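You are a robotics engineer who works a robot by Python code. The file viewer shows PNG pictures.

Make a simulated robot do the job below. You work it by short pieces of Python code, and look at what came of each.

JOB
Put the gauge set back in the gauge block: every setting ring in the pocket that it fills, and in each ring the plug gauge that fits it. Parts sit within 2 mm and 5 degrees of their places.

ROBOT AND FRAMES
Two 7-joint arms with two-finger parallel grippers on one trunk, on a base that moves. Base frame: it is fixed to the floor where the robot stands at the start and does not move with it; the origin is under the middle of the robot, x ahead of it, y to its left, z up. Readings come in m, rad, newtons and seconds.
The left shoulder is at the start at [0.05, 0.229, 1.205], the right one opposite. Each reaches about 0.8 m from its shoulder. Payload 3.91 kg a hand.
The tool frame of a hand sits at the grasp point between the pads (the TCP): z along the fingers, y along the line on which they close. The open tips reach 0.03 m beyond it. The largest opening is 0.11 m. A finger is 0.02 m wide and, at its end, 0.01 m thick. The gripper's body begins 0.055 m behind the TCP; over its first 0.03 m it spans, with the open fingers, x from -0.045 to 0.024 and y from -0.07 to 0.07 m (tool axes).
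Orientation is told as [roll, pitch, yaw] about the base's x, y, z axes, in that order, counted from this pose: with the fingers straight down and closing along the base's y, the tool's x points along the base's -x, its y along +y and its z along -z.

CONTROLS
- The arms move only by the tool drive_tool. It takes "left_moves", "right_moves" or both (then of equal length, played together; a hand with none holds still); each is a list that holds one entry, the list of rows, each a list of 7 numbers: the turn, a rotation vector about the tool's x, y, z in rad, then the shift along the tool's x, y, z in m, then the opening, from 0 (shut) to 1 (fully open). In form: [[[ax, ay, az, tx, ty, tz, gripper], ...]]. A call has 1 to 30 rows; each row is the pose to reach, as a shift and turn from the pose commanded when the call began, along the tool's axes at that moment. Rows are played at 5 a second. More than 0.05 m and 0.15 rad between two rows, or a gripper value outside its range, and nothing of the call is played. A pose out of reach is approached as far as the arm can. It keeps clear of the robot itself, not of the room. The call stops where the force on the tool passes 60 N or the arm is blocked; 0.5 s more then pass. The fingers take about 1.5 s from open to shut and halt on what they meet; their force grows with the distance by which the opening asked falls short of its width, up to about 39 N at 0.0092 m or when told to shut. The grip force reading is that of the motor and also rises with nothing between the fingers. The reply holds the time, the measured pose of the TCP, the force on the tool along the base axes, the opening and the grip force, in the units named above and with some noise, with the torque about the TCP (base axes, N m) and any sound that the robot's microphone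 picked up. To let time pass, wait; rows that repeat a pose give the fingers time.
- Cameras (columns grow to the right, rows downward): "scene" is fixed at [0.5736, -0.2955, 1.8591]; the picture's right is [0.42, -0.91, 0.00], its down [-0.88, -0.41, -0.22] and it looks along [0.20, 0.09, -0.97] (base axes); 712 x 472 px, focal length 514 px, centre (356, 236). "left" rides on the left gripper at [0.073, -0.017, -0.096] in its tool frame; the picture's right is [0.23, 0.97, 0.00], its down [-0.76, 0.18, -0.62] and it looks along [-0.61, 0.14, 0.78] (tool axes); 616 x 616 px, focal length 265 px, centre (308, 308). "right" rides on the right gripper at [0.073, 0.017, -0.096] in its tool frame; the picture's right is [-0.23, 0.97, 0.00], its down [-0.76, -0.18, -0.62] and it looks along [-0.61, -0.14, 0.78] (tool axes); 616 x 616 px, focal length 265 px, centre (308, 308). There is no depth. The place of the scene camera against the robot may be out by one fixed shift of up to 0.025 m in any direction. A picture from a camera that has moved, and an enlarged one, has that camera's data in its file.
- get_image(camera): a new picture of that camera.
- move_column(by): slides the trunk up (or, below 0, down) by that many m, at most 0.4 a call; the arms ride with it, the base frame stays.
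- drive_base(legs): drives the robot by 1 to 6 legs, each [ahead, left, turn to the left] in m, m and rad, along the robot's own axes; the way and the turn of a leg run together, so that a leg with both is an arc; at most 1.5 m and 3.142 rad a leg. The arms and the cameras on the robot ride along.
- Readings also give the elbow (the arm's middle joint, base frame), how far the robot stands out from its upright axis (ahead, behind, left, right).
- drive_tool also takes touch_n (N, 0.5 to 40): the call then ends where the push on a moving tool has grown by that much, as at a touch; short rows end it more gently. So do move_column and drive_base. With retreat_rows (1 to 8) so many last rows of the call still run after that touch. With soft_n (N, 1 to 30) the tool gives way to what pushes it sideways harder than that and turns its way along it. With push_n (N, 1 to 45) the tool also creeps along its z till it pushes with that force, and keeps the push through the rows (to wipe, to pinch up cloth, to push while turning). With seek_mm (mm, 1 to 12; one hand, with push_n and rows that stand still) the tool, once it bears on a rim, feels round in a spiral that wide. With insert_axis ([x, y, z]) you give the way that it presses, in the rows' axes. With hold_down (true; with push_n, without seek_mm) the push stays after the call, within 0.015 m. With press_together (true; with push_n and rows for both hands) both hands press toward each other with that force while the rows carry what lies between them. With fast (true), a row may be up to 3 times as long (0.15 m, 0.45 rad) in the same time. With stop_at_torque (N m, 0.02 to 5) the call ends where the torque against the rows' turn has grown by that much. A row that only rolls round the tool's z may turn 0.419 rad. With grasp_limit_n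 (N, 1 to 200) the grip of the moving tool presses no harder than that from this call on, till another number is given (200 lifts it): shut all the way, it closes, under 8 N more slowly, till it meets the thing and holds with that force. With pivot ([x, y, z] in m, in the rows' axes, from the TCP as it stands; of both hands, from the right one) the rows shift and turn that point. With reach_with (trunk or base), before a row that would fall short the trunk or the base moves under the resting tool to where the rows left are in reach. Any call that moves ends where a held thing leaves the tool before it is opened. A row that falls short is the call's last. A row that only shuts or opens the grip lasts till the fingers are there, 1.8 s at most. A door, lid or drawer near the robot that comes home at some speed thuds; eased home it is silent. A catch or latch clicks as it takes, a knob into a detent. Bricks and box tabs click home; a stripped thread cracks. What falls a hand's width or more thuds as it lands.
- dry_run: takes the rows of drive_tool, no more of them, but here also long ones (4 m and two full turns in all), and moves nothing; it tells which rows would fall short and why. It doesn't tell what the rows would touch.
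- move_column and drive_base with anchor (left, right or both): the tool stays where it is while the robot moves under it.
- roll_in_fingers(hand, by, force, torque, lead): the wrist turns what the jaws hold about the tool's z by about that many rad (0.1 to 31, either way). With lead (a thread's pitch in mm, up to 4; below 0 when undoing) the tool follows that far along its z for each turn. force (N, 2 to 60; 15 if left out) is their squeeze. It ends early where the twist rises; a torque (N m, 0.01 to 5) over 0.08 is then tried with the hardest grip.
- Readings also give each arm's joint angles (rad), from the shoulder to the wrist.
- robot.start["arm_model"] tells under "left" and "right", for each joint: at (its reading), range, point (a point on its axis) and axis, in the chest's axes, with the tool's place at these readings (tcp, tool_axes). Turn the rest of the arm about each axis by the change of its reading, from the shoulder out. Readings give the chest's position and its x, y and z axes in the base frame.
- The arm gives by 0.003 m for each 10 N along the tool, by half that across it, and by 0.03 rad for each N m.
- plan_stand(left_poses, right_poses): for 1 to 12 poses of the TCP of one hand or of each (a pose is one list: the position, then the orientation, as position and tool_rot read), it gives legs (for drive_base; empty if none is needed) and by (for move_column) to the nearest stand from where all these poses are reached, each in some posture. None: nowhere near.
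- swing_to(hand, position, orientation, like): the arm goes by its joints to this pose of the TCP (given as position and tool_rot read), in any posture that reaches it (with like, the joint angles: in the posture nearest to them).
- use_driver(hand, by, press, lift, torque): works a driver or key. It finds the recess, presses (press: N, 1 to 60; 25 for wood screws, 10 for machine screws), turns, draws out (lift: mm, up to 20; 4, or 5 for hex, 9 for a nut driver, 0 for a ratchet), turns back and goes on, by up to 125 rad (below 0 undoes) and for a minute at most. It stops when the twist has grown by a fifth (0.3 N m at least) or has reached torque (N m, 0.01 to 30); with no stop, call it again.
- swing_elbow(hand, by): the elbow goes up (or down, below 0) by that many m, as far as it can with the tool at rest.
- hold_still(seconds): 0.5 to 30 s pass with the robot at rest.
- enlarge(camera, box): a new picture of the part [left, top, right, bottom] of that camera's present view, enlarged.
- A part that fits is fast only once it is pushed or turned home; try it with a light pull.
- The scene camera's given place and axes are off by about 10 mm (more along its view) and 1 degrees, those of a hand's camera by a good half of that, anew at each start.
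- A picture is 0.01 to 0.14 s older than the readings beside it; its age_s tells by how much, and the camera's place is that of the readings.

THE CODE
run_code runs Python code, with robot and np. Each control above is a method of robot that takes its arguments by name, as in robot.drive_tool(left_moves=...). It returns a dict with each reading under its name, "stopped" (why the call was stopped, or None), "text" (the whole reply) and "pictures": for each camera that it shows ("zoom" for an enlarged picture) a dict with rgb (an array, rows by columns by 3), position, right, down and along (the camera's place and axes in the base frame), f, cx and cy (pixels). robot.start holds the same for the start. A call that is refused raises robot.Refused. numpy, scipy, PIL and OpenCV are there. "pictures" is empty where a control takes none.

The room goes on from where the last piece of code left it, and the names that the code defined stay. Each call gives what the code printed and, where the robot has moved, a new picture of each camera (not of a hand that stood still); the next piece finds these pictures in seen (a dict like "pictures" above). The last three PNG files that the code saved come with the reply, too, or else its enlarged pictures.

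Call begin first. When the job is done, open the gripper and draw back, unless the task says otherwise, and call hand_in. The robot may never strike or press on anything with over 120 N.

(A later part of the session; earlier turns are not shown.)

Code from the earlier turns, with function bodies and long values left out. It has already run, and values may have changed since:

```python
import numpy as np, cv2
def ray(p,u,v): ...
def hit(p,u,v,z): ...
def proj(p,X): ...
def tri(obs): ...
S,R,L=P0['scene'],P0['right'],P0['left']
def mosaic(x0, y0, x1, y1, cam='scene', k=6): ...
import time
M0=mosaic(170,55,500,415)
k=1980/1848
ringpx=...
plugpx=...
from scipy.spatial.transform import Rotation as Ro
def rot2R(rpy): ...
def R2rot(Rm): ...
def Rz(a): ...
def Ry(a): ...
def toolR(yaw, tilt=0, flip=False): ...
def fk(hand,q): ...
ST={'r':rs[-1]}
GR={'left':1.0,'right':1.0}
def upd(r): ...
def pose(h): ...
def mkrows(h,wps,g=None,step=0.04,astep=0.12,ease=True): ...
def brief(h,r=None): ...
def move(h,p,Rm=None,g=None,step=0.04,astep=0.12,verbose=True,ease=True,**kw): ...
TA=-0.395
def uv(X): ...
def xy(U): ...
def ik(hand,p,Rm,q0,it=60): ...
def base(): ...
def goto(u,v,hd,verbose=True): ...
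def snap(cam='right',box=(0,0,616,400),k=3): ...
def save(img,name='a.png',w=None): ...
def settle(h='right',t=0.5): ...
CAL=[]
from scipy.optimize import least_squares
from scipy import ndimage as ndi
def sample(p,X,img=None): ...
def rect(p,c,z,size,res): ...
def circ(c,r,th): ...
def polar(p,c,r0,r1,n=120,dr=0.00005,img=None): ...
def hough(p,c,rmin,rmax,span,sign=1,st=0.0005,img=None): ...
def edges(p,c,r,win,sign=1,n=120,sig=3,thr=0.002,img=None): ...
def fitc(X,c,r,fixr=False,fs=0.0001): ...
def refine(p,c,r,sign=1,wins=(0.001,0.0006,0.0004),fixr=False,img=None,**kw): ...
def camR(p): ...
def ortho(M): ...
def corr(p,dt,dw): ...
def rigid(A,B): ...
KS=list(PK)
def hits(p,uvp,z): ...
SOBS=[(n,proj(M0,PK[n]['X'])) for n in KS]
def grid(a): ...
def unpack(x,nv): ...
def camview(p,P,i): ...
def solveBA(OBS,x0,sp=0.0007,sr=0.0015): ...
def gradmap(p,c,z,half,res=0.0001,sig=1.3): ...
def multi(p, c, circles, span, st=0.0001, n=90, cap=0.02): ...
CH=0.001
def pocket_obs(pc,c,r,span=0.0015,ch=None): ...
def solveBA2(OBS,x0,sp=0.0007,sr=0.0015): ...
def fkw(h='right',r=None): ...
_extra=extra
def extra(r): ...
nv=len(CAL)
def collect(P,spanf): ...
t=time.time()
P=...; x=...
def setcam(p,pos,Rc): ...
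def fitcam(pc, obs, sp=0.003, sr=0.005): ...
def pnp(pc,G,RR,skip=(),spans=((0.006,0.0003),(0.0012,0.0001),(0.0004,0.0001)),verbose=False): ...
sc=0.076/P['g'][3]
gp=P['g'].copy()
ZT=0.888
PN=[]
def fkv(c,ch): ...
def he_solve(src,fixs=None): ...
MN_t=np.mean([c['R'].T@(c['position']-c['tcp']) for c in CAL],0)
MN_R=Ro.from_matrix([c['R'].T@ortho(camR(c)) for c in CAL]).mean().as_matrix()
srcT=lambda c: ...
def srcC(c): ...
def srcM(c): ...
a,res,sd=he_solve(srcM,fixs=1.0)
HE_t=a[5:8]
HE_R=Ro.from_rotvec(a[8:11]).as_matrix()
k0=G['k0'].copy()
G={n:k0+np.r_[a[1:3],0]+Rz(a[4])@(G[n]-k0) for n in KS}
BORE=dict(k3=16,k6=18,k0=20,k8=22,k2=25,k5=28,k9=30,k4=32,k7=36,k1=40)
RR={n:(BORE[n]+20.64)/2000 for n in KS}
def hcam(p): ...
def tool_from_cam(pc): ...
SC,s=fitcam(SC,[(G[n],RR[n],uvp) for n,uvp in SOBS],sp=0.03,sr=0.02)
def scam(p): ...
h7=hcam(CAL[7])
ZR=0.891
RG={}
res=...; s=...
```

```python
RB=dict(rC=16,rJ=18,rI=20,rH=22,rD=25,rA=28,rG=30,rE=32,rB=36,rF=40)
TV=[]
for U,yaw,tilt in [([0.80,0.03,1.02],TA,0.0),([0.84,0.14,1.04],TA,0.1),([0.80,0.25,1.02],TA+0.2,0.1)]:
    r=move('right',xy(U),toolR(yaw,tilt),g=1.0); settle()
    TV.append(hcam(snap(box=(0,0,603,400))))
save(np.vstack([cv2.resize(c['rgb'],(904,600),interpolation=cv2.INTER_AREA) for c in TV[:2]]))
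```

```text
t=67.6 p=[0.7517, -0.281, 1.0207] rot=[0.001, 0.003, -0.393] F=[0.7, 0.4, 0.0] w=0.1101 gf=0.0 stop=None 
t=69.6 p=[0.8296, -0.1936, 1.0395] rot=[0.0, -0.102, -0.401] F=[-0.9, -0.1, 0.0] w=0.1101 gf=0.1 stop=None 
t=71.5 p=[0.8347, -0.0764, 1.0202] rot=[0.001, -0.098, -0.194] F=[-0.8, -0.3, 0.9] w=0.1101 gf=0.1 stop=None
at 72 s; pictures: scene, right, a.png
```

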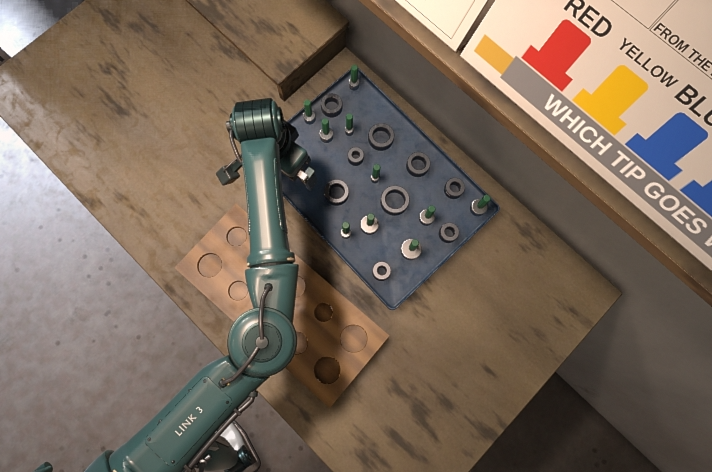

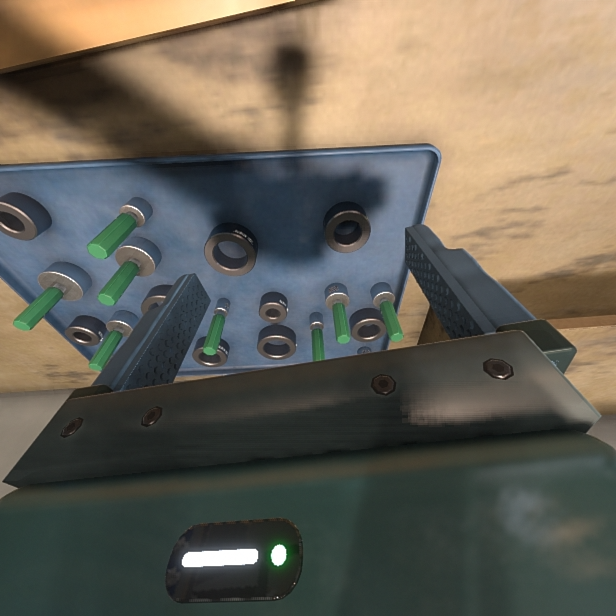

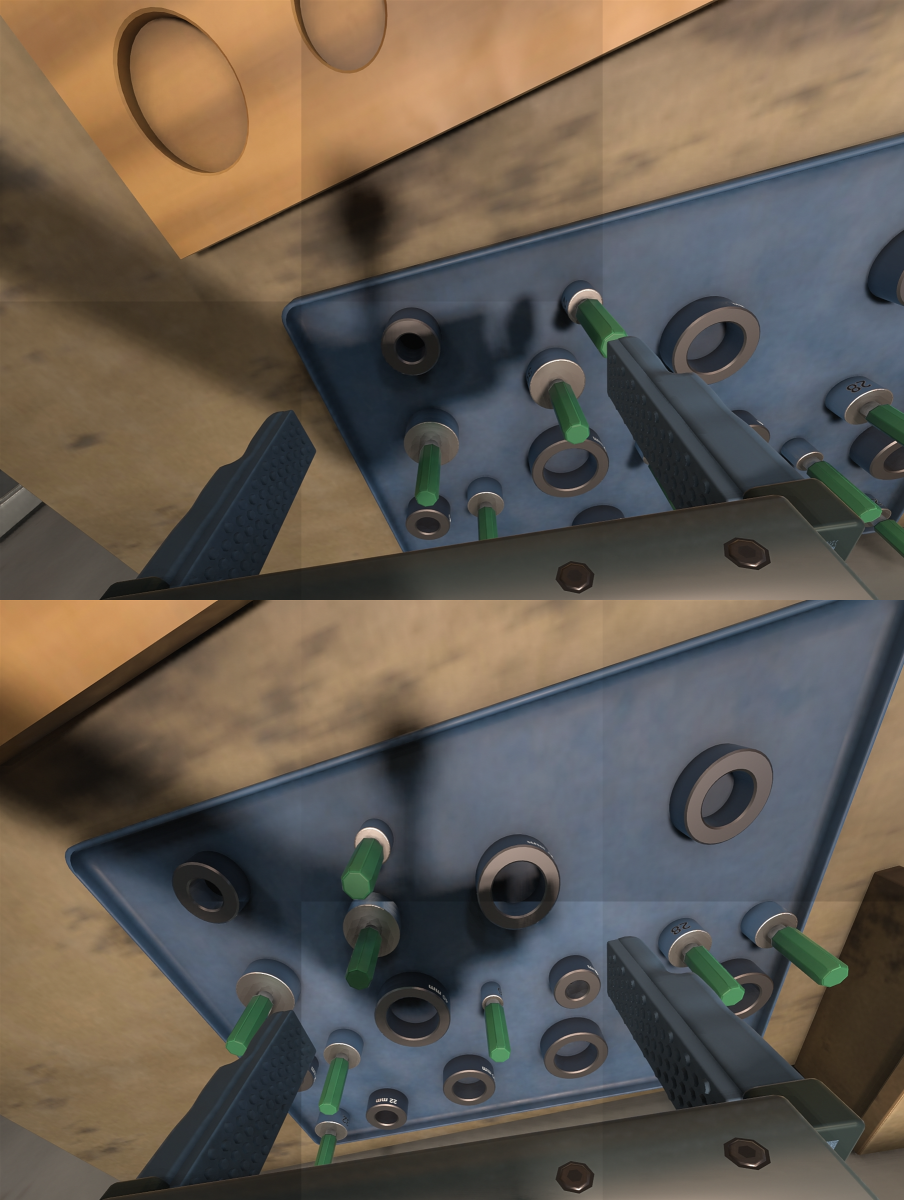

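```python
s2=1809/904
pts={'pF':[(1,356,284),(2,97/1.5*1.5,248)],}
pt={'pF':[(TV[1],356*s2,284*s2),(TV[2],97*3,248*3)],
'pG':[(TV[0],577*s2,432*s2),(TV[1],359*s2,378*s2),(TV[2],107*3,298*3)],
'pI':[(TV[0],427*s2,497*s2),(TV[1],238*s2,448*s2),(TV[2],22*3,325*3)],
'pE':[(TV[1],500*s2,455*s2),(TV[2],209*3,350*3)],
'pC':[(TV[1],733*s2,396*s2),(TV[2],343*3,338*3)],
'pB':[(TV[1],835*s2,374*s2),(TV[2],396*3,337*3)],
'pH':[(TV[1],329*s2,508*s2),(TV[2],97*3,366*3)]}
for n,o in pt.items():
    X,e=tri(o+[(SC,plugpx[n][0]*k,plugpx[n][1]*k)]);print(n,X,tri(o)[0],e)
rt={'rJ':[(TV[0],410*s2,347*s2),(TV[1],206*s2,294*s2)],'rE':[(TV[0],716*s2,345*s2),(TV[1],516*s2,286*s2),(TV[2],231*3,254*3)],'rD':[(TV[1],727*s2,198*s2),(TV[2],347*3,231*3)],'rB':[(TV[1],576*s2,456*s2),(TV[2],277*3,347*3)],'rH':[(TV[1],386*s2,516*s2)],'rG':[(TV[1],469*s2,485*s2)]}
for n,o in rt.items():
    X,e=tri(o+[(SC,ringpx[n][0]*k,ringpx[n][1]*k)]);print(n,X,e)
# radial structure of a ring against height
c=TV[1]
for z in (0.885,0.888,0.891):
    cc=hit(c,727*s2,198*s2,z);s,cc,r=hough(c,cc,0.0125,0.0145,0.001);cc,r,X,res=refine(c,cc,r,wins=(0.0004,0.0003,0.0003));print(z,cc,r*2000,hit(SC,*proj(SC,RG['rD']['c']),z))
u0=proj(c,RG['rD']['c']).astype(int);u1=proj(c,[0.93,-0.06,0.91]).astype(int)
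save(np.hstack([c['rgb'][260:530,1310:1580],c['rgb'][580:850,1290:1740],TV[0]['rgb'][660:930,1000:1270]]))
```

```text
pF [ 0.7958 -0.2192  0.9381] [ 0.7956 -0.2208  0.9357] [array([ 1. , -3.2]), array([3.5, 6.7]), array([-0.7,  3.9])]
pG [ 0.8316 -0.2549  0.9379] [ 0.8315 -0.255   0.9378] [array([0.3, 0.7]), array([ 0.1, -2.3]), array([1.7, 2.9]), array([0. , 2.1])]
pI [ 0.8211 -0.3507  0.9392] [ 0.8214 -0.3514  0.9386] [array([0.9, 0.7]), array([-1.1, -3.1]), array([0.4, 2. ]), array([0.8, 0.2])]
pE [ 0.9264 -0.2238  0.9392] [ 0.9271 -0.2248  0.9381] [array([-0.2, -2.8]), array([1.5, 3.4]), array([0.7, 1.9])]
pC [ 0.97   -0.0912  0.9383] [ 0.9696 -0.0913  0.9386] [array([-2.2, -2.5]), array([1.7, 2.7]), array([0.2, 0.5])]
pB [ 0.9914 -0.0412  0.9379] [ 0.9882 -0.042   0.9402] [array([-1.8,  2.1]), array([ 2.5, -0.1]), array([0.1, 1.9])]
pH [ 0.8963 -0.353   0.9381] [ 0.8985 -0.3575  0.935 ] [array([ 0.9, -2.2]), array([-0.7,  2.3]), array([0.5, 0.8])]
rJ [ 0.7561 -0.3158  0.885 ] [array([1.8, 2.2]), array([-0.6, -1.3]), array([-0.1,  1.7])]
rE [ 0.864  -0.1649  0.8831] [array([-2.9,  1.9]), array([5.1, 0.6]), array([-0.6,  1. ]), array([-1.5,  3.6])]
rD [ 0.8909 -0.0526  0.8813] [array([-1.7, -0.6]), array([2.9, 2.9]), array([-0.1,  2.5])]
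rB [ 1.0162 -0.1967  0.8825] [array([-0. , -2.6]), array([0.5, 2.3]), array([0.9, 0.7])]
rH [ 0.9768 -0.3798  0.8848] [array([1. , 0.5]), array([0. , 1.6])]
rG [ 0.9933 -0.2918  0.8813] [array([1.5, 0.6]), array([0.4, 2.1])]
0.885 [ 0.8903 -0.0538  0.885 ] 25.48621640193248 [ 0.8905 -0.0529  0.885 ]
0.888 [ 0.8889 -0.0551  0.888 ] 25.4659177877332 [ 0.8895 -0.0537  0.888 ]
0.891 [ 0.8879 -0.0555  0.891 ] 26.49244014284519 [ 0.8886 -0.0545  0.891 ]
at 72 s; pictures: a.png
```

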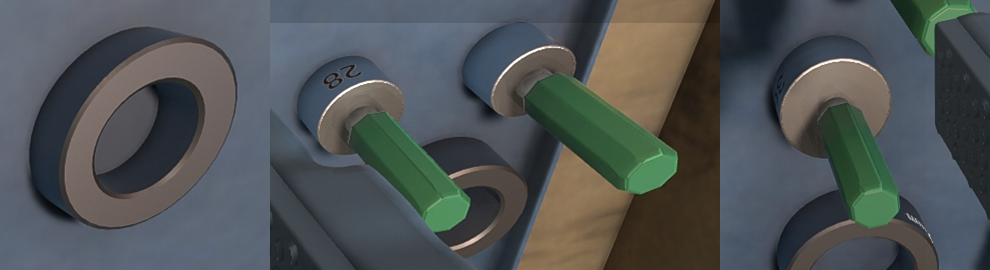

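```python
def gimg(p):
    if 'gc' not in p:
        p['gc']=np.log(p['rgb'].astype(np.float32)+10)
    return p['gc']
def ringmodel(b,H=None,n=72,ch=0.001):
    ri=b/2000;ro=ri+0.009
    H=H or RH
    # r, dz, rule, side(+1 outward normal)
    return [(ri+ch,0,'all'),(ro-ch,0,'all'),(ri,-ch,'in'),(ro,-ch,'out'),(ro,-H+ch,'bot')]
def mpts(model,c,Rm,cam,n=72):
    th=np.arange(n)*2*np.pi/n;e=np.stack([np.cos(th),np.sin(th),0*th],1);tg=np.stack([-np.sin(th),np.cos(th),0*th],1)
    Pl=[];Tl=[];Il=[]
    v=Rm.T@(cam['position']-c);v=v/abs(v[2])
    for i,(r,dz,rule) in enumerate(model):
        s=(e[:,:2]@v[:2])-r/abs((cam['position']-c)@Rm[:,2])
        m={'all':s>-9,'in':s<0.3,'out':s>-0.3,'bot':s>0.15,'far':s<-0.15,'near':s>0.0,'nearish':s>-0.15}[rule]
        Pl.append(e[m]*r+[0,0,dz]);Tl.append(tg[m]);Il.append(np.full(m.sum(),i))
    return np.vstack(Pl),np.vstack(Tl),np.concatenate(Il)
def fingermask(cam,X,w=None):
    # True where the sight line to X is hidden by fingers or palm
    if cam.get('cam')!='right': return np.zeros(len(X),bool)
    t,Rt=tool_from_cam(cam);Xl=(X-t)@Rt;o=HE_t;w=cam['w'] if w is None else w
    s=np.linspace(0.2,0.995,90)[:,None,None];Q=o+(Xl[None]-o)*s
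    ay=np.abs(Q[...,1]);th=np.where(Q[...,2]>0.008,0.012,0.021)
    f=(np.abs(Q[...,0])<0.0112)&(ay>w/2-0.0003)&(ay<w/2+th)&(Q[...,2]<0.031)
    palm=(Q[...,0]<0.026)&(Q[...,2]<-0.05)
    return (f|palm).any(0)
def imgnormals(cam,X,T):
    a=proj(cam,X);b=proj(cam,X+T*1e-4);t=b-a;t/=np.linalg.norm(t,axis=1)[:,None]+1e-12
    return a,np.stack([t[:,1],-t[:,0]],1)
def profile(cam,a,nn,ss):
    q=a[:,None,:]+nn[:,None,:]*ss[None,:,None]-0.5;im=gimg(cam)
    tt=np.stack([-nn[:,1],nn[:,0]],1)
    v=0
    for o in (-1.5,0,1.5):
        qq=q+tt[:,None,:]*o
        v=v+np.stack([ndi.map_coordinates(im[...,ch],[qq[...,1],qq[...,0]],order=1,cval=np.nan) for ch in range(3)],-1)/3
    g=ndi.gaussian_filter1d(v,3,axis=1,order=1)/(ss[1]-ss[0])
    return np.sqrt((g**2).mean(-1))
def gmag(cam):
    if 'gm' not in cam:
        im=gimg(cam);cam['gm']=(ndi.gaussian_filter(im.mean(2),1.2,order=(0,1)),ndi.gaussian_filter(im.mean(2),1.2,order=(1,0)))
    return cam['gm']
def coarse(cam,model,c,span,st,Rm=np.eye(3),hide=None):
    Pl,Tl,I=mpts(model,c,Rm,cam,48);X=c+Pl@Rm.T;m=~fingermask(cam,X)
    if hide is not None: m&=~hide(Pl,cam,c,Rm)
    X=X[m];a,nn=imgnormals(cam,X,Tl[m]@Rm.T)
    d=np.arange(-span,span+1e-9,st);D=np.stack([*np.meshgrid(d,d,indexing='ij'),np.zeros((len(d),len(d)))],-1).reshape(-1,3)
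    q=proj(cam,X[None]+D[:,None])-0.5;gx,gy=gmag(cam)
    g=np.abs(ndi.map_coordinates(gx,[q[...,1],q[...,0]],order=1)*nn[:,0]+ndi.map_coordinates(gy,[q[...,1],q[...,0]],order=1)*nn[:,1])
    s=np.sqrt(np.minimum(g,0.08)).mean(1)
    return c+D[s.argmax()]
def fitmodel(cams,model,c,Rm=np.eye(3),free='xy',wins=(0.0005,0.00035,0.0003),hide=None,zs=None,n=72):
    if isinstance(cams,dict): cams=[cams]
    c=np.array(c,float)
    for win in wins:
        obs=[]
        for cam in cams:
            Pl,Tl,I=mpts(model,c,Rm,cam,n);X=c+Pl@Rm.T;m=~fingermask(cam,X)
            if hide is not None: m&=~hide(Pl,cam,c,Rm)
            Pl,Tl,I,X=Pl[m],Tl[m],I[m],X[m]
            a,nn=imgnormals(cam,X,Tl@Rm.T);ppm=cam['f']/((c-cam['position'])@cam['along'])
            w=max(win*ppm,1.2);ss=np.arange(-w-3,w+3.01,0.25);g=profile(cam,a,nn,ss);ins=np.abs(ss)<=w
            ok=~np.isnan(g).any(1);g=np.nan_to_num(g);j=np.where(ins,g,-1).argmax(1);ar=np.arange(len(j))
            ok&=ins[j-1]&ins[j+1]&(g[ar,j]>0.012)
            den=g[ar,j-1]-2*g[ar,j]+g[ar,j+1];off=ss[j]+0.25*np.where(den<0,0.5*(g[ar,j-1]-g[ar,j+1])/np.minimum(den,-1e-9),0)
            obs.append((cam,Pl[ok],(a+nn*off[:,None])[ok],nn[ok],I[ok],ppm,len(Pl)))
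        def up(x):
            cc=c+np.array([x[0],x[1],x[2] if 'z' in free else 0]);RR_=Ro.from_rotvec([x[3],x[4],0]).as_matrix()@Rm if 't' in free else Rm
            return cc,RR_
        def f(x,raw=False):
            cc,RR_=up(x);out=[]
            for cam,Pl,q,nn,I,ppm,_ in obs:
                e=((proj(cam,cc+Pl@RR_.T)-q)*nn).sum(1)/0.5
                out.append(e*0.5/ppm if raw else e/np.sqrt(np.sqrt(1+e*e)))
            if raw: return out
            return np.concatenate(out+[x[:2]/0.005,x[2:3]/(zs or 0.005),x[3:]/0.1])
        s=least_squares(f,np.zeros(5),x_scale=0.001);rw=f(s.x,True);c,Rm=up(s.x)
    info=dict(n=[len(o[1]) for o in obs],of=[o[6] for o in obs],med=[round(float(np.median(np.abs(e)))*1000,3) if len(e) else None for e in rw],
              bias=[[round(float(np.median(e[o[4]==i]))*1000,2) if (o[4]==i).any() else None for i in range(len(model))] for e,o in zip(rw,obs)])
    return c,Rm,info
def overlay(cam,items,pad=25,size=None):
    pts=[]
    for model,c,Rm in items:
        Pl,Tl,I=mpts(model,c,Rm,cam,40);pts.append(proj(cam,c+Pl@Rm.T))
    pts=np.vstack(pts);lo=np.maximum(pts.min(0)-pad,0).astype(int);hi=(pts.max(0)+pad).astype(int)
    im=cam['rgb'][lo[1]:hi[1],lo[0]:hi[0]];sc=(size or 400)/im.shape[0]
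    im=cv2.resize(im,(int(round(im.shape[1]*sc)),size or 400),interpolation=cv2.INTER_CUBIC)
    im=np.clip(255*(im/255.)**0.7,0,255).astype(np.uint8)
    for q in (pts-lo)*sc-0.5: cv2.circle(im,(int(q[0]*16),int(q[1]*16)),12,(255,255,0),-1,cv2.LINE_AA,4)
    return im
RH=0.02;ims=[]
for n,ci in (('rD',1),('rE',0),('rE',2),('rJ',1),('rD',2),('rF',1)):
    cam=TV[ci];m=ringmodel(RB[n])[:4];c=hit(SC,*proj(SC,RG[n]['c']),0.884)
    c=coarse(cam,m,c,0.004,0.0002);c,_,info=fitmodel(cam,m,c,free='xyz')
    # scan for the bottom edge
    Hs=np.arange(0.012,0.03,0.0002);scs=[]
    for H in Hs:
        Pl,Tl,I=mpts([(RB[n]/2000+0.009,-H,'bot')],c,np.eye(3),cam);a,nn=imgnormals(cam,c+Pl,Tl);q=a-0.5;gx,gy=gmag(cam)
        scs.append(np.abs(ndi.map_coordinates(gx,[q[:,1],q[:,0]],order=1)*nn[:,0]+ndi.map_coordinates(gy,[q[:,1],q[:,0]],order=1)*nn[:,1]).mean())
    print(n,ci,c,hit(SC,*proj(SC,RG[n]['c']),c[2])[:2],info,Hs[np.argmax(scs)])
    ims.append(overlay(cam,[(ringmodel(RB[n]),c,np.eye(3))],size=300))
save(np.hstack(ims[:4]))
for i,n in ((13,'k9'),(13,'k6'),(13,'k1'),(12,'k4')):
    cam=PN[i];Hs=np.arange(0.003,0.014,0.0001);scs=[]
    for H in Hs:
        Pl,Tl,I=mpts([(RR[n]-0.001,-H,'far')],G[n],np.eye(3),cam);a,nn=imgnormals(cam,G[n]-[0.0013,0.0016,0]+Pl,Tl);q=a-0.5;gx,gy=gmag(cam)
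        scs.append(np.abs(ndi.map_coordinates(gx,[q[:,1],q[:,0]],order=1)*nn[:,0]+ndi.map_coordinates(gy,[q[:,1],q[:,0]],order=1)*nn[:,1]).mean())
    print(n,Hs[np.argmax(scs)])
```

```text
rD 1 [ 0.8905 -0.0536  0.886 ] [ 0.8902 -0.0532] {'n': [216], 'of': [237], 'med': [0.03], 'bias': [[0.03, -0.01, 0.03, -0.02]]} 0.020800000000000023
rE 0 [ 0.8643 -0.1657  0.8862] [ 0.8647 -0.1655] {'n': [145], 'of': [157], 'med': [0.04], 'bias': [[0.04, -0.03, -0.01, -0.0]]} 0.020800000000000023
rE 2 [ 0.8646 -0.1655  0.8857] [ 0.8648 -0.1654] {'n': [203], 'of': [236], 'med': [0.071], 'bias': [[0.04, -0.03, -0.03, 0.01]]} 0.021200000000000024
rJ 1 [ 0.7567 -0.316   0.8864] [ 0.7563 -0.3158] {'n': [215], 'of': [236], 'med': [0.069], 'bias': [[0.04, -0.03, -0.01, 0.04]]} 0.021000000000000026
rD 2 [ 0.8901 -0.0531  0.8856] [ 0.8903 -0.0531] {'n': [181], 'of': [240], 'med': [0.058], 'bias': [[0.06, -0.05, -0.01, 0.03]]} 0.021000000000000026
rF 1 [ 0.9008 -0.2804  0.8861] [ 0.9003 -0.2798] {'n': [195], 'of': [232], 'med': [0.076], 'bias': [[0.02, 0.01, -0.07, 0.08]]} 0.021000000000000026
k9 0.00909999999999999
k6 0.00879999999999999
k1 0.008899999999999991
k4 0.00899999999999999
at 72 s; pictures: a.png
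```

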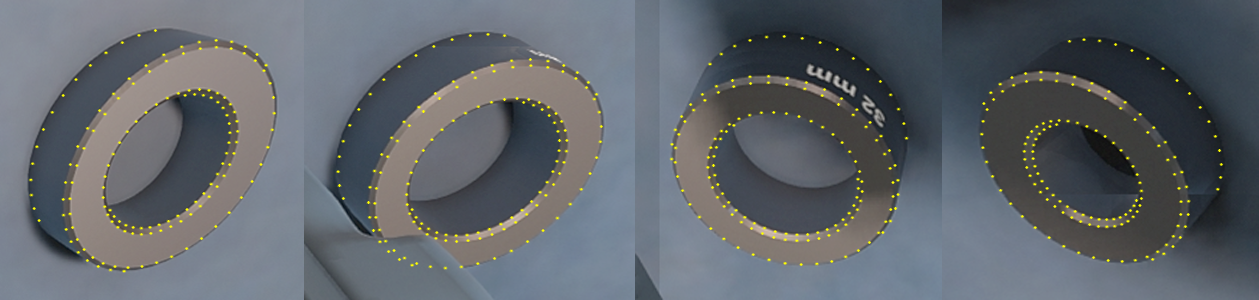

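```python
RH=0.022;ZF=0.864;ZR=0.886;ZP=0.938
for n in RG:
    c=hit(SC,*proj(SC,RG[n]['c']),ZR);c=coarse(SC,ringmodel(RB[n]),c,0.001,0.0002);c,_,info=fitmodel(SC,ringmodel(RB[n]),c);RG[n]['c']=c;print(n,RB[n],c,info['med'],info['bias'])
def greenness(p):
    if 'gr' not in p:
        im=gimg(p);p['gr']=im[...,1]-0.5*(im[...,0]+im[...,2])
    return p['gr']
def scan(cam,c,rs,zs,rule):
    gx,gy=gmag(cam);out=np.zeros((len(rs),len(zs)))
    for i,r in enumerate(rs):
        for j,z in enumerate(zs):
            Pl,Tl,I=mpts([(r,z,rule)],c,np.eye(3),cam,60);a,nn=imgnormals(cam,c+Pl,Tl);q=a-0.5
            out[i,j]=np.sqrt(np.abs(ndi.map_coordinates(gx,[q[:,1],q[:,0]],order=1)*nn[:,0]+ndi.map_coordinates(gy,[q[:,1],q[:,0]],order=1)*nn[:,1])).mean()
    return out
def octfit(cam,c,span=0.0012,rs=(0.0062,),st=0.0002):
    gx,gy=gmag(cam);best=(-1,)
    d=np.arange(-span,span+1e-9,st);D=np.stack([*np.meshgrid(d,d,indexing='ij'),np.zeros((len(d),len(d)))],-1).reshape(-1,3)
    for r in rs:
      for a0 in np.arange(0,np.pi/4,np.pi/72):
        an=np.repeat(a0+np.arange(8)*np.pi/4,5);t=np.tile(np.linspace(-0.33,0.33,5),8)
        e=np.stack([np.cos(an),np.sin(an),0*an],1);tg=np.stack([-np.sin(an),np.cos(an),0*an],1)
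        X=c+r*e+r*t[:,None]*tg;a,nn=imgnormals(cam,X,tg);q=proj(cam,X[None]+D[:,None])-0.5
        g=np.abs(ndi.map_coordinates(gx,[q[...,1],q[...,0]],order=1)*nn[:,0]+ndi.map_coordinates(gy,[q[...,1],q[...,0]],order=1)*nn[:,1])
        s=np.sqrt(g).mean(1)
        if s.max()>best[0]: best=(s.max(),c+D[s.argmax()],r,a0)
    return best
tiles=[]
PL={}
for n,(u,v) in plugpx.items():
    c=hit(SC,u*k,v*k,ZP)
    s,c,r,a0=octfit(SC,c,rs=np.arange(0.0054,0.0074,0.0002))
    PL[n]=dict(c=c,a=a0);print(n,c,uv(c)[:2],round(r*1000,1),round(np.degrees(a0),1),round(s,3))
    im=rect(SC,c,ZP,(0.022,0.022),0.0001);
    for j in range(8):
        X=uv(np.array([np.cos(a0+j*np.pi/4+np.pi/8),np.sin(a0+j*np.pi/4+np.pi/8),0]))*r/np.cos(np.pi/8)
        cv2.circle(im,(int(110-X[1]/0.0001),int(110-X[0]/0.0001)),2,(255,0,0),-1)
    tiles.append(im)
save(np.vstack([np.hstack(tiles[:5]),np.hstack(tiles[5:])]))
```

```text
rA 28 [ 1.035 -0.072  0.886] [0.05] [[0.06, -0.01, 0.02, 0.03, -0.11]]
rB 36 [ 1.0151 -0.1967  0.886 ] [0.045] [[-0.0, -0.02, -0.01, 0.01, -0.15]]
rC 16 [ 0.9526 -0.1672  0.886 ] [0.043] [[-0.01, 0.03, 0.01, 0.04, -0.13]]
rD 25 [ 0.8901 -0.0532  0.886 ] [0.044] [[-0.02, 0.02, -0.01, 0.02, -0.17]]
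rE 32 [ 0.8648 -0.1655  0.886 ] [0.048] [[-0.06, 0.05, -0.03, 0.01, -0.17]]
rF 40 [ 0.9003 -0.2799  0.886 ] [0.053] [[-0.06, 0.01, -0.04, -0.01, -0.18]]
rG 30 [ 0.9923 -0.2917  0.886 ] [0.042] [[0.02, 0.01, -0.0, 0.03, -0.13]]
rH 22 [ 0.9768 -0.3797  0.886 ] [0.052] [[0.02, 0.01, -0.01, 0.03, -0.12]]
rI 20 [ 0.8853 -0.4059  0.886 ] [0.049] [[-0.0, 0.06, -0.0, 0.05, -0.12]]
rJ 18 [ 0.7563 -0.3159  0.886 ] [0.075] [[-0.11, 0.05, -0.07, 0.01, -0.17]]
pA [ 1.1024 -0.0923  0.938 ] [1.053  0.3391] 6.2 5.0 0.245
pB [ 0.9908 -0.0402  0.938 ] [0.93   0.3441] 6.0 42.5 0.26
pC [ 0.9707 -0.0914  0.938 ] [0.9311 0.2892] 6.2 12.5 0.25
pD [ 1.0004 -0.1305  0.938 ] [0.9736 0.2645] 6.4 27.5 0.263
pE [ 0.9277 -0.2236  0.938 ] [0.9423 0.1506] 6.2 5.0 0.297
pF [ 0.7967 -0.2188  0.938 ] [0.8195 0.1046] 5.6 5.0 0.397
pG [ 0.832  -0.2548  0.938 ] [0.866 0.085] 5.8 25.0 0.383
pH [ 0.8963 -0.3538  0.938 ] [0.9634 0.0184] 6.4 0.0 0.312
pI [ 0.8218 -0.351   0.938 ] [ 0.8936 -0.0078] 5.6 22.5 0.349
pJ [ 0.9608 -0.4402  0.938 ] [ 1.0563 -0.0366] 6.0 10.0 0.27
at 72 s; pictures: a.png
```

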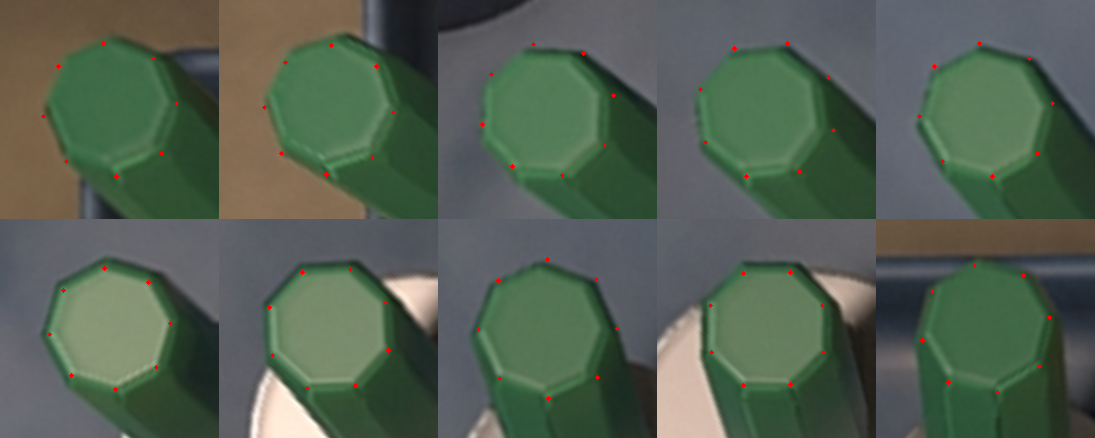

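```python
S0=scam(S)
TN=TA+0.059
def nt(X): return Rz(-TN)@np.asarray(X)
print('back edge',nt(hit(S0,347,47,0.861)),nt(hit(S0,620,292,0.861)),'front',nt(hit(S0,340,470,0.861)),nt(hit(S0,0,75,0.861)))
print('floor line',nt(hit(S0,556,374,0.0)),nt(hit(S0,670,470,0.0)))
print({n:nt(PL[n]['c'])[:2].round(3) for n in ('pA','pJ','pB')},{n:nt(RG[n]['c'])[:2].round(3) for n in ('rH','rG','rB','rA')})
r=move('right',xy([0.78,0.2,1.12]),toolR(TA+0.3,0.65)); settle()
W1=hcam(snap(box=(0,0,603,400),k=2))
save(W1['rgb'][::-1,::-1])
```

```text
back edge [1.1298 0.3551 0.861 ] [ 1.1253 -0.4164  0.861 ] front [ 0.5006 -0.2489  0.861 ] [0.55  0.838 0.861]
floor line [ 1.1282 -0.6888  0.    ] [ 1.1567 -1.1718  0.    ]
{'pA': array([1.071, 0.276]), 'pJ': array([ 1.052, -0.099]), 'pB': array([0.949, 0.289])} {'rH': array([ 1.047, -0.036]), 'rG': array([1.033, 0.052]), 'rB': array([1.023, 0.149]), 'rA': array([1.001, 0.273])}
t=73.8 p=[0.7984, -0.1168, 1.1214] rot=[0.0, -0.65, -0.095] F=[0.1, 0.9, 0.0] w=0.1101 gf=0.1 stop=None
at 74 s; pictures: scene, right, a.png
```

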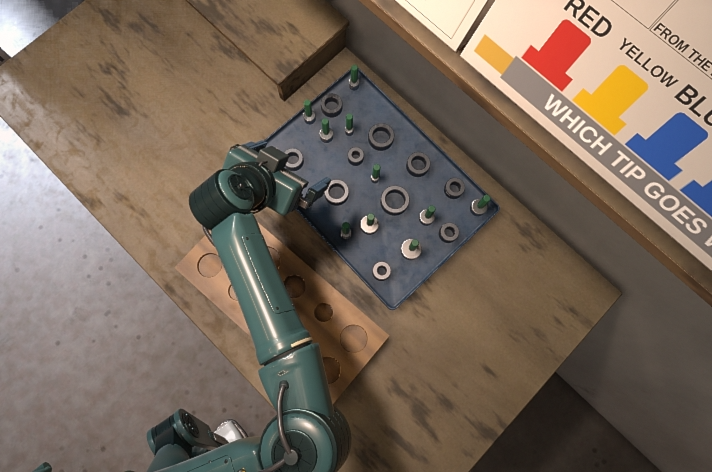

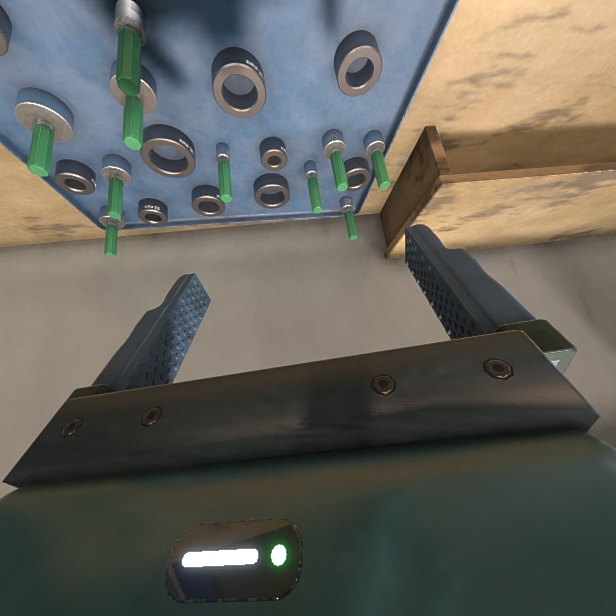

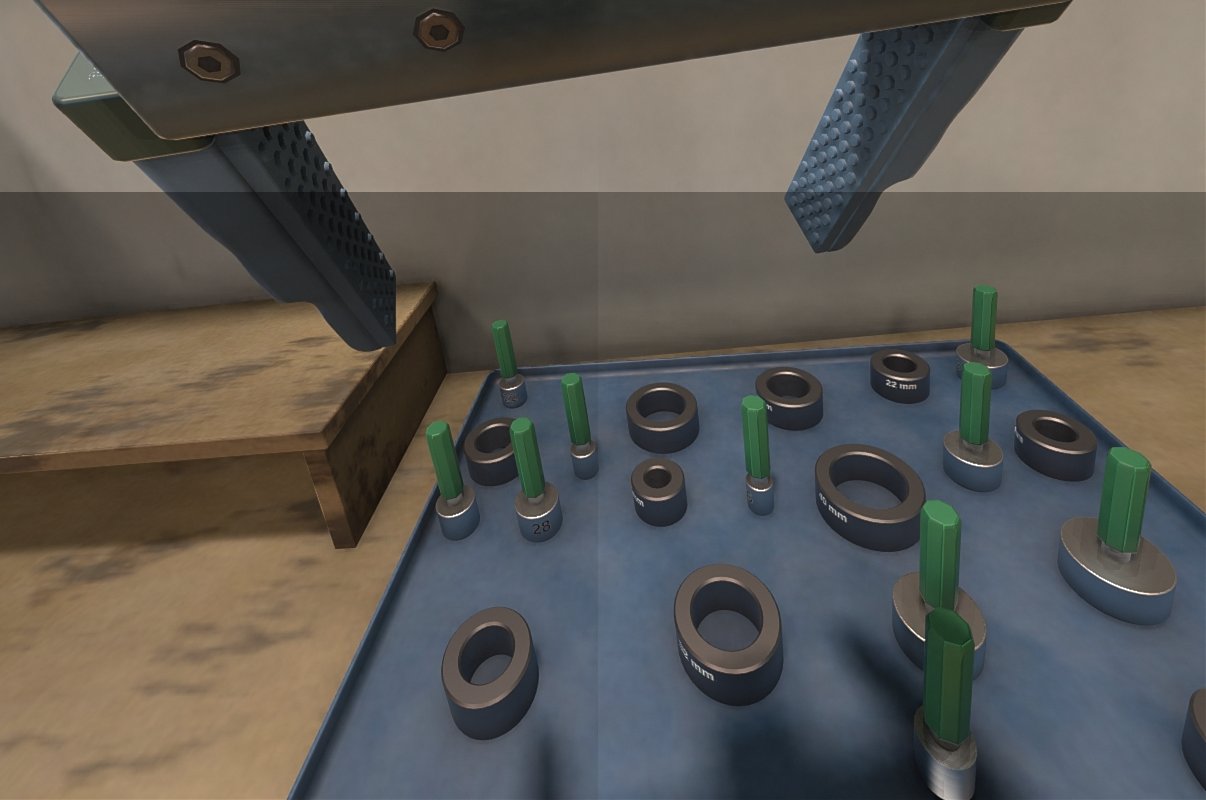

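```python
def toolhit(u,v,xp=0.01):
    d=HE_R@np.array([(u-308)/265.1,(v-308)/265.1,1]);return HE_t+d*(xp-HE_t[0])/d[0]
for nm,(u,v) in dict(tipL=(281,253),tipR=(312,250),stepL0=(273,284),stepL1=(262,289),stepR0=(318,277),stepR1=(323,279),midL=(254,325),midR=(330,320),baseL=(246,359),baseR=(333,353),carL=(234,372),carR=(336,358),openLin=(192,274),openLout=(180,277),openRin=(413,225),openRout=(427,226)).items():
    print(nm,(toolhit(u,v)*1000).round(1))
for u,v in ((362,0),(712,303)):
    d=ray(S0,u,v);o=S0['position']
    print('frame',[ (nt(o+d*(n0-nt(o)[0])/nt(d)[0])).round(3) for n0 in (1.13,1.105)])
Hh,Ww=W1['rgb'].shape[:2]
X,e=tri([(W1,Ww-327,Hh-438),(SC,612*k,165*k)]);print('shelf top',nt(X),e)
PB=dict(pA=22,pB=25,pC=28,pD=18,pE=16,pF=20,pG=36,pH=30,pI=40,pJ=32)
onTray=set(RG)|set(PL)
def clearance(n,yaw,w,c=None):
    c=RG[n]['c'] if c is None else c;out=[]
    for m in onTray:
        if m==n: continue
        d=Rz(-yaw)@((RG[m]['c'] if m in RG else PL[m]['c'])-c)
        shapes=[(RB[m]/2000+0.009,0.011)] if m in RG else [(PB[m]/2000,0.011),(0.007,0.019)]
        for r,th in shapes:
            dx=max(abs(d[0])-0.011,0);dy=max(abs(d[1])-w/2-th,0)
            out.append((np.hypot(dx,dy)-r,m))
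    return min(out)
for n in RG:
    w=RB[n]/1000+0.018+0.012
    print(n,RB[n],' '.join(f"{int(a)}:{clearance(n,TN+np.radians(a),w)[0]*1000:.0f}" for a in range(-75,91,15)))
```

```text
tipL [10.  -7.3 31.1]
tipR [10.   9.3 26.9]
stepL0 [10.  -8.7  2.3]
stepL1 [ 10.  -13.4   0. ]
stepR0 [10.  11.5  0.7]
stepR1 [10.  13.5 -1.7]
midL [ 10.  -13.3 -23.2]
midR [ 10.   14.7 -27.8]
baseL [ 10.  -13.4 -39.3]
baseR [ 10.   14.5 -42.6]
carL [ 10.  -16.4 -43.9]
carR [ 10.   15.3 -44.6]
openLin [ 10.  -57.6  29.2]
openLout [ 10.  -64.7  28.7]
openRin [10.  59.7 30.3]
openRout [10.  64.8 26.1]
frame [array([1.13 , 0.316, 1.052]), array([1.105, 0.293, 1.096])]
frame [array([ 1.13 , -0.479,  1.05 ]), array([ 1.105, -0.46 ,  1.094])]
shelf top [0.9339 0.3493 0.9512] [array([ 0.9, -0.1]), array([1.4, 0.6])]
rA 28 -75:6 -60:12 -45:11 -30:13 -15:13 0:12 15:16 30:14 45:4 60:-2 75:-1 90:-1
rB 36 -75:8 -60:15 -45:26 -30:34 -15:29 0:18 15:9 30:9 45:8 60:9 75:7 90:8
rC 16 -75:6 -60:10 -45:10 -30:11 -15:10 0:12 15:12 30:18 45:11 60:7 75:7 90:8
rD 25 -75:35 -60:39 -45:47 -30:52 -15:50 0:51 15:51 30:49 45:41 60:36 75:35 90:35
rE 32 -75:29 -60:28 -45:28 -30:29 -15:29 0:35 15:34 30:37 45:29 60:28 75:28 90:28
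rF 40 -75:8 -60:13 -45:20 -30:7 -15:1 0:1 15:6 30:12 45:16 60:12 75:7 90:9
rG 30 -75:23 -60:21 -45:25 -30:33 -15:28 0:27 15:28 30:27 45:32 60:29 75:23 90:21
rH 22 -75:31 -60:30 -45:21 -30:12 -15:8 0:9 15:9 30:9 45:16 60:25 75:31 90:33
rI 20 -75:27 -60:23 -45:16 -30:7 -15:1 0:2 15:2 30:1 45:7 60:16 75:23 90:27
rJ 18 -75:18 -60:22 -45:30 -30:38 -15:43 0:42 15:37 30:28 45:21 60:18 75:19 90:18
at 74 s; pictures: none, as the robot has not moved
```

```python
I3=np.eye(3)
SLOT={v:k_ for k_,v in BORE.items()}
RINGAT={}   # pocket -> top centre of seated ring
PLUGAT={}   # pocket -> top centre of seated plug
def cylhide(cam,X,cyls):
    o=cam['position'];d=o-X;h=np.zeros(len(X),bool)
    for c,r,z0,z1 in cyls:
        t0=np.clip((z0-X[:,2])/d[:,2],0,1);t1=np.clip((z1-X[:,2])/d[:,2],0,1)
        a=X[:,:2]-c[:2];dd=d[:,:2];t=np.clip(-(a*dd).sum(1)/((dd**2).sum(1)+1e-12),t0,t1)
        h|=(np.linalg.norm(a+dd*t[:,None],axis=1)<r)&(t1>t0)
    return h
def plugcyls(top,b): return [(top,0.0075,top[2]-0.056,top[2]),(top,b/2000+0.0003,top[2]-0.074,top[2]-0.055)]
def ringcyl(top,b): return [(top,b/2000+0.0094,top[2]-RH,top[2])]
def scene_cyls(exclude=()):
    out=[]
    for n,c in RINGAT.items():
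        if ('r',n) not in exclude: out+=ringcyl(c,BORE[n])
    for n,c in PLUGAT.items():
        if ('p',n) not in exclude: out+=plugcyls(c,BORE[n])
    for n in onTray:
        if n not in exclude: out+=ringcyl(RG[n]['c'],RB[n]) if n in RG else plugcyls(PL[n]['c'],PB[n])
    return out
def pocketmodel(n): return [(RR[n],0,'all'),(RR[n]-CH,-CH,'far')]
def blocklm():
    L_=[]
    for n in KS:
        if n in RINGAT: L_.append((ringmodel(BORE[n])[:4] if n not in PLUGAT else [ringmodel(BORE[n])[i] for i in (0,1,3)],RINGAT[n],('r',n)))
        else: L_.append((pocketmodel(n),G[n],('k',n)))
    return L_
def traylm(): return [(ringmodel(RB[n])[:4],RG[n]['c'],n) for n in onTray if n in RG]
def locate(cam,LM,held=(),span=0.003,wins=(0.0006,0.00035,0.0003),sz=0.0006,sr=0.0012):
    gimg(cam);gmag(cam);c0=cam;H_,W_=cam['rgb'].shape[:2]
    def pts(cam):
        Xs=[];Ts=[]
        for model,c,key in LM:
            Pl,Tl,I=mpts(model,c,I3,cam,60);X=c+Pl
            q=proj(cam,X);m=(q[:,0]>8)&(q[:,0]<W_-8)&(q[:,1]>8)&(q[:,1]<H_-8)&((X-cam['position'])@cam['along']>0.03)
            if m.sum()==0 or np.linalg.norm(c-cam['position'])>0.33: continue
            m&=~fingermask(cam,X)&~cylhide(cam,X,scene_cyls((key,))+list(held))
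            Xs.append(X[m]);Ts.append(Tl[m])
        return np.vstack(Xs),np.vstack(Ts)
    if span:
        X,T=pts(cam);a,nn=imgnormals(cam,X,T);d=np.arange(-span,span+1e-9,0.00025)
        D=np.stack([*np.meshgrid(d,d,indexing='ij'),np.zeros((len(d),len(d)))],-1).reshape(-1,3)
        q=proj(cam,X[None]+D[:,None])-0.5;gx,gy=gmag(cam)
        g=np.abs(ndi.map_coordinates(gx,[q[...,1],q[...,0]],order=1)*nn[:,0]+ndi.map_coordinates(gy,[q[...,1],q[...,0]],order=1)*nn[:,1])
        cam=setcam(cam,cam['position']-D[np.sqrt(np.minimum(g,0.08)).mean(1).argmax()],camR(cam))
    for win in wins:
        X,T=pts(cam);a,nn=imgnormals(cam,X,T);ppm=cam['f']/0.17
        w=max(win*ppm,1.2);ss=np.arange(-w-3,w+3.01,0.25);g=profile(cam,a,nn,ss);ins=np.abs(ss)<=w
        ok=~np.isnan(g).any(1);g=np.nan_to_num(g);j=np.where(ins,g,-1).argmax(1);ar=np.arange(len(j))
        ok&=ins[j-1]&ins[j+1]&(g[ar,j]>0.010)
        den=g[ar,j-1]-2*g[ar,j]+g[ar,j+1];off=ss[j]+0.25*np.where(den<0,0.5*(g[ar,j-1]-g[ar,j+1])/np.minimum(den,-1e-9),0)
        q=(a+nn*off[:,None])[ok];Xk=X[ok];nk=nn[ok]
        def mk(x): return setcam(c0,c0['position']+x[:3],Ro.from_rotvec(x[3:]).as_matrix()@camR(c0))
        def f(x):
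            e=((proj(mk(x),Xk)-q)*nk).sum(1)/0.6
            return np.r_[e/np.sqrt(np.sqrt(1+e*e)),x/[0.005,0.005,sz,sr,sr,0.005]]
        x0=np.r_[cam['position']-c0['position'],Ro.from_matrix(camR(cam)@camR(c0).T).as_rotvec()]
        s=least_squares(f,x0,x_scale=0.001);cam=mk(s.x)
    e=((proj(cam,Xk)-q)*nk).sum(1)
    cam['loc']=f"shift {np.round(s.x[:3]*1000,1)} rot {np.round(s.x[3:]*1000,1)} n {ok.sum()}/{len(ok)} med {np.median(np.abs(e)):.2f}px"
    return cam
def look(box=(100,90,502,390),k=3):
    settle();return hcam(snap(box=(99,0,501,390) if box is None else box,k=k))
def rel(dp,g=None,step=0.01,dR=None,**kw):
    p,Rm=pose('right');return move('right',p+np.array(dp,float),Rm if dR is None else dR@Rm,g=g,step=step,verbose=kw.pop('verbose',False),**kw)
def grip(w,**kw):
    g=float(np.clip(w/0.11,0,1));r=upd(robot.drive_tool(right_moves=[[[0,0,0,0,0,0,g]]],**kw));GR['right']=g;return r
def ringhide(n): return lambda Pl,cam,c,Rm: cylhide(cam,c+Pl@Rm.T,scene_cyls((n,)))
def see_ring(cam,n,c=None,span=0.003,free='xy'):
    m=ringmodel(RB[n])[:4];c=RG[n]['c'] if c is None else c
    if span: c=coarse(cam,m,c,span,0.0002,hide=ringhide(n))
    return fitmodel(cam,m,c,free=free,hide=ringhide(n),zs=0.001)
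def tcp_for(tip,Rm): return np.array(tip)-Rm[:,2]*0.03
n='rJ';Rg=toolR(TN-0.1)
r=move('right',RG[n]['c']+[0,0,0.14],Rg,g=(RB[n]/1000+0.018+0.012)/0.11)
r=move('right',tcp_for(RG[n]['c']+[0,0,0.012],Rg),Rg,step=0.02)
t=time.time();cam=look();c,_,info=see_ring(cam,n,free='xyz');print(c-RG[n]['c'],info,(c-cam['T'])@cam['RT'],time.time()-t)
save(overlay(cam,[(ringmodel(RB[n]),c,I3)],pad=120))
```

```text
t=76.4 p=[0.7558, -0.3154, 1.026] rot=[0.002, -0.001, -0.439] F=[0.3, 0.2, 0.5] w=0.048 gf=0.0 stop=None 
t=78.2 p=[0.7535, -0.3166, 0.9284] rot=[0.0, -0.003, -0.439] F=[0.3, 0.1, 0.0] w=0.048 gf=0.1 stop=None 
[-0.0003 -0.0001  0.0007] {'n': [204], 'of': [240], 'med': [0.043], 'bias': [[0.05, -0.03, 0.01, -0.01]]} [-0.0017  0.0023  0.0416] 4.834906816482544
at 79 s; pictures: scene, right, a.png
```

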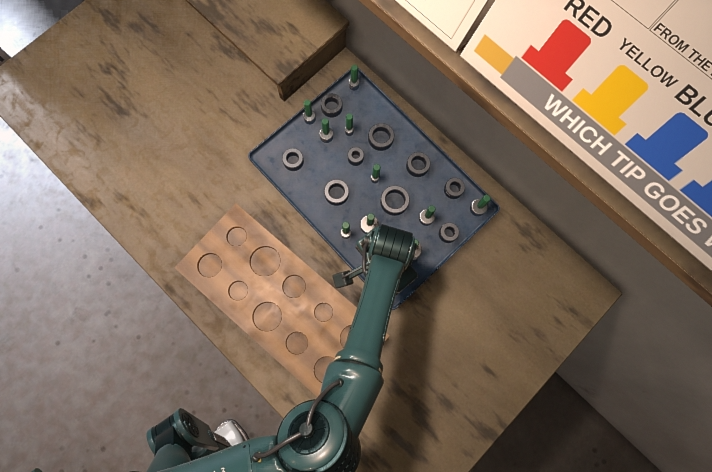

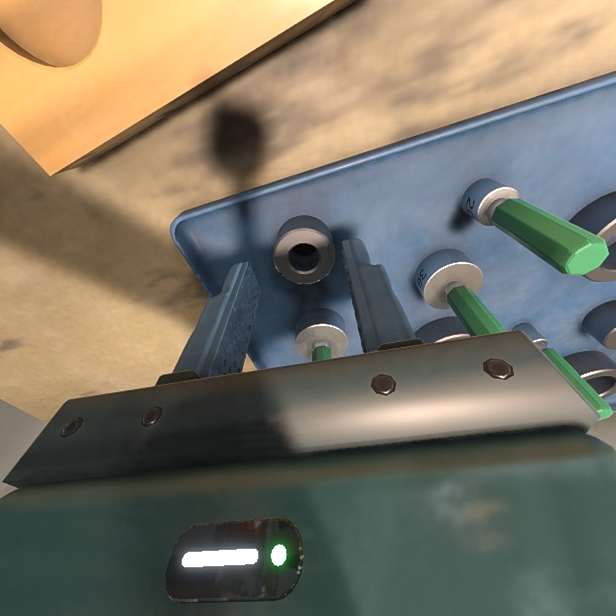

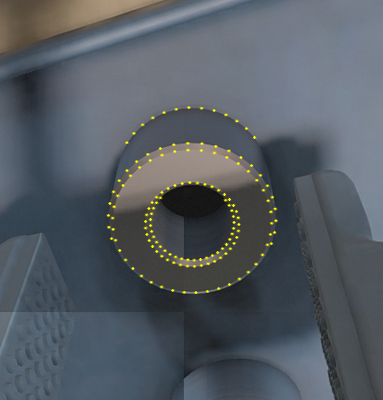

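```python
CEN=(201,140,402,341);WIDE=(0,-61,603,341)
def tipof(cam):
    t,Rt=tool_from_cam(cam);return t+Rt[:,2]*0.03
for it in range(3):
    d=c+[0,0,0.012 if it==0 else 0.004]-tipof(cam)
    rel(d);cam=look(CEN);c,_,info=see_ring(cam,n,c,free='xyz')
    print('asked',d*1000,'ring-tip',(c-tipof(cam))*1000,'c',c,info['med'],brief('right'))
save(overlay(cam,[(ringmodel(RB[n]),c,I3)],pad=120))
```

```text
asked [2.497  1.3318 0.4434] ring-tip [ -1.0483  -0.2996 -12.6378] c [ 0.7559 -0.3153  0.8866] [0.035] t=79.8 p=[0.757, -0.3154, 0.93] rot=[0.002, -0.003, -0.439] F=[-0.2, 1.2, -0.2] w=0.048 gf=0.0 stop=None
asked [-1.0483 -0.2996 -8.6378] ring-tip [-0.5839 -0.0196 -3.7484] c [ 0.7568 -0.3158  0.8861] [0.042] t=80.9 p=[0.758, -0.3166, 0.9196] rot=[0.002, -0.003, -0.439] F=[-0.2, 0.6, 0.8] w=0.048 gf=0.1 stop=None
asked [-0.5839 -0.0196  0.2516] ring-tip [ 0.4107  0.5918 -3.822 ] c [ 0.7565 -0.3156  0.8866] [0.041] t=81.8 p=[0.7557, -0.3161, 0.9207] rot=[0.0, -0.003, -0.439] F=[-0.4, -0.2, -0.7] w=0.048 gf=0.0 stop=None
at 82 s; pictures: scene, right, a.png
```

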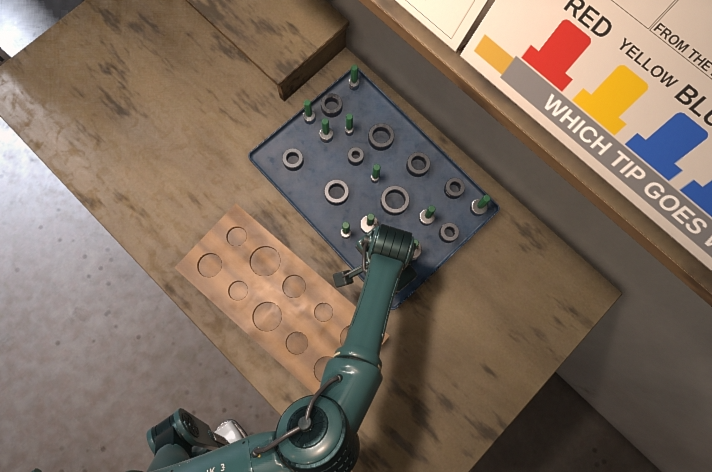

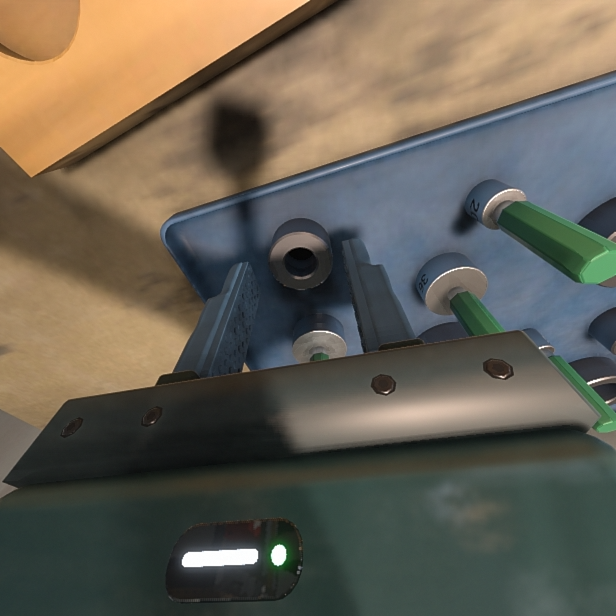

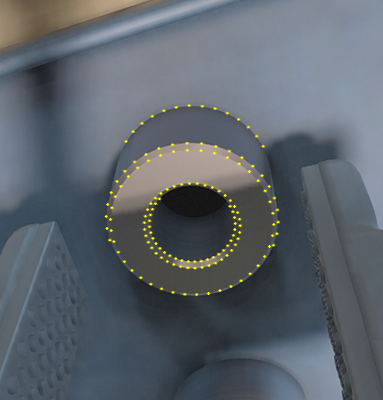

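```python
d=c+[0,0,-0.0095]-tipof(cam);d[:2]*=0.5
r=rel(d,step=0.005,touch_n=5,verbose=True)
r=grip(0);print(brief('right'),extra(r))
cam=look(CEN);c1,_,info=see_ring(cam,n,c,free='xyz');print((c1-cam['T'])@cam['RT']*1000,info,brief('right'),ST['r']['right_mean force'])
r=rel([0,0,0.02],step=0.006)
cam=look(CEN);cl=(c1-c)*0;c2,Rr,info=fitmodel(cam,ringmodel(RB[n]),coarse(cam,ringmodel(RB[n]),cam['T']+cam['RT']@[0,0,0.0205],0.002,0.0002),free='xyzt')
print((c2-cam['T'])@cam['RT']*1000,'axis',Rr[:,2],info,brief('right'),ST['r']['right_mean force'])
save(overlay(cam,[(ringmodel(RB[n]),c2,Rr)],pad=120))
```

```text
t=83.1 p=[0.7559, -0.3161, 0.907] rot=[0.002, -0.003, -0.439] F=[0.3, 0.0, 0.7] w=0.048 gf=0.1 stop=None 
t=84.1 p=[0.756, -0.316, 0.9071] rot=[0.001, -0.001, -0.431] F=[-0.5, 0.0, -0.4] w=0.0351 gf=38.4 stop=None []
[ 0.5598 -0.1018 21.2794] {'n': [187], 'of': [222], 'med': [0.044], 'bias': [[0.03, -0.01, -0.04, -0.01]]} t=84.6 p=[0.756, -0.316, 0.9071] rot=[-0.001, -0.001, -0.431] F=[-0.4, 0.1, -1.3] w=0.0351 gf=38.3 stop=None [-0.05, 0.39, 0.16]
[ 0.5512 -0.0958 21.3016] axis [-0.0036  0.0011  1.    ] {'n': [227], 'of': [245], 'med': [0.046], 'bias': [[0.03, -0.03, 0.03, -0.02, 0.0]]} t=86.8 p=[0.7561, -0.315, 0.9273] rot=[0.001, -0.001, -0.431] F=[0.2, 0.6, -1.5] w=0.0351 gf=38.7 stop=None [0.14, -0.47, -1.33]
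at 87 s; pictures: scene, right, a.png
```

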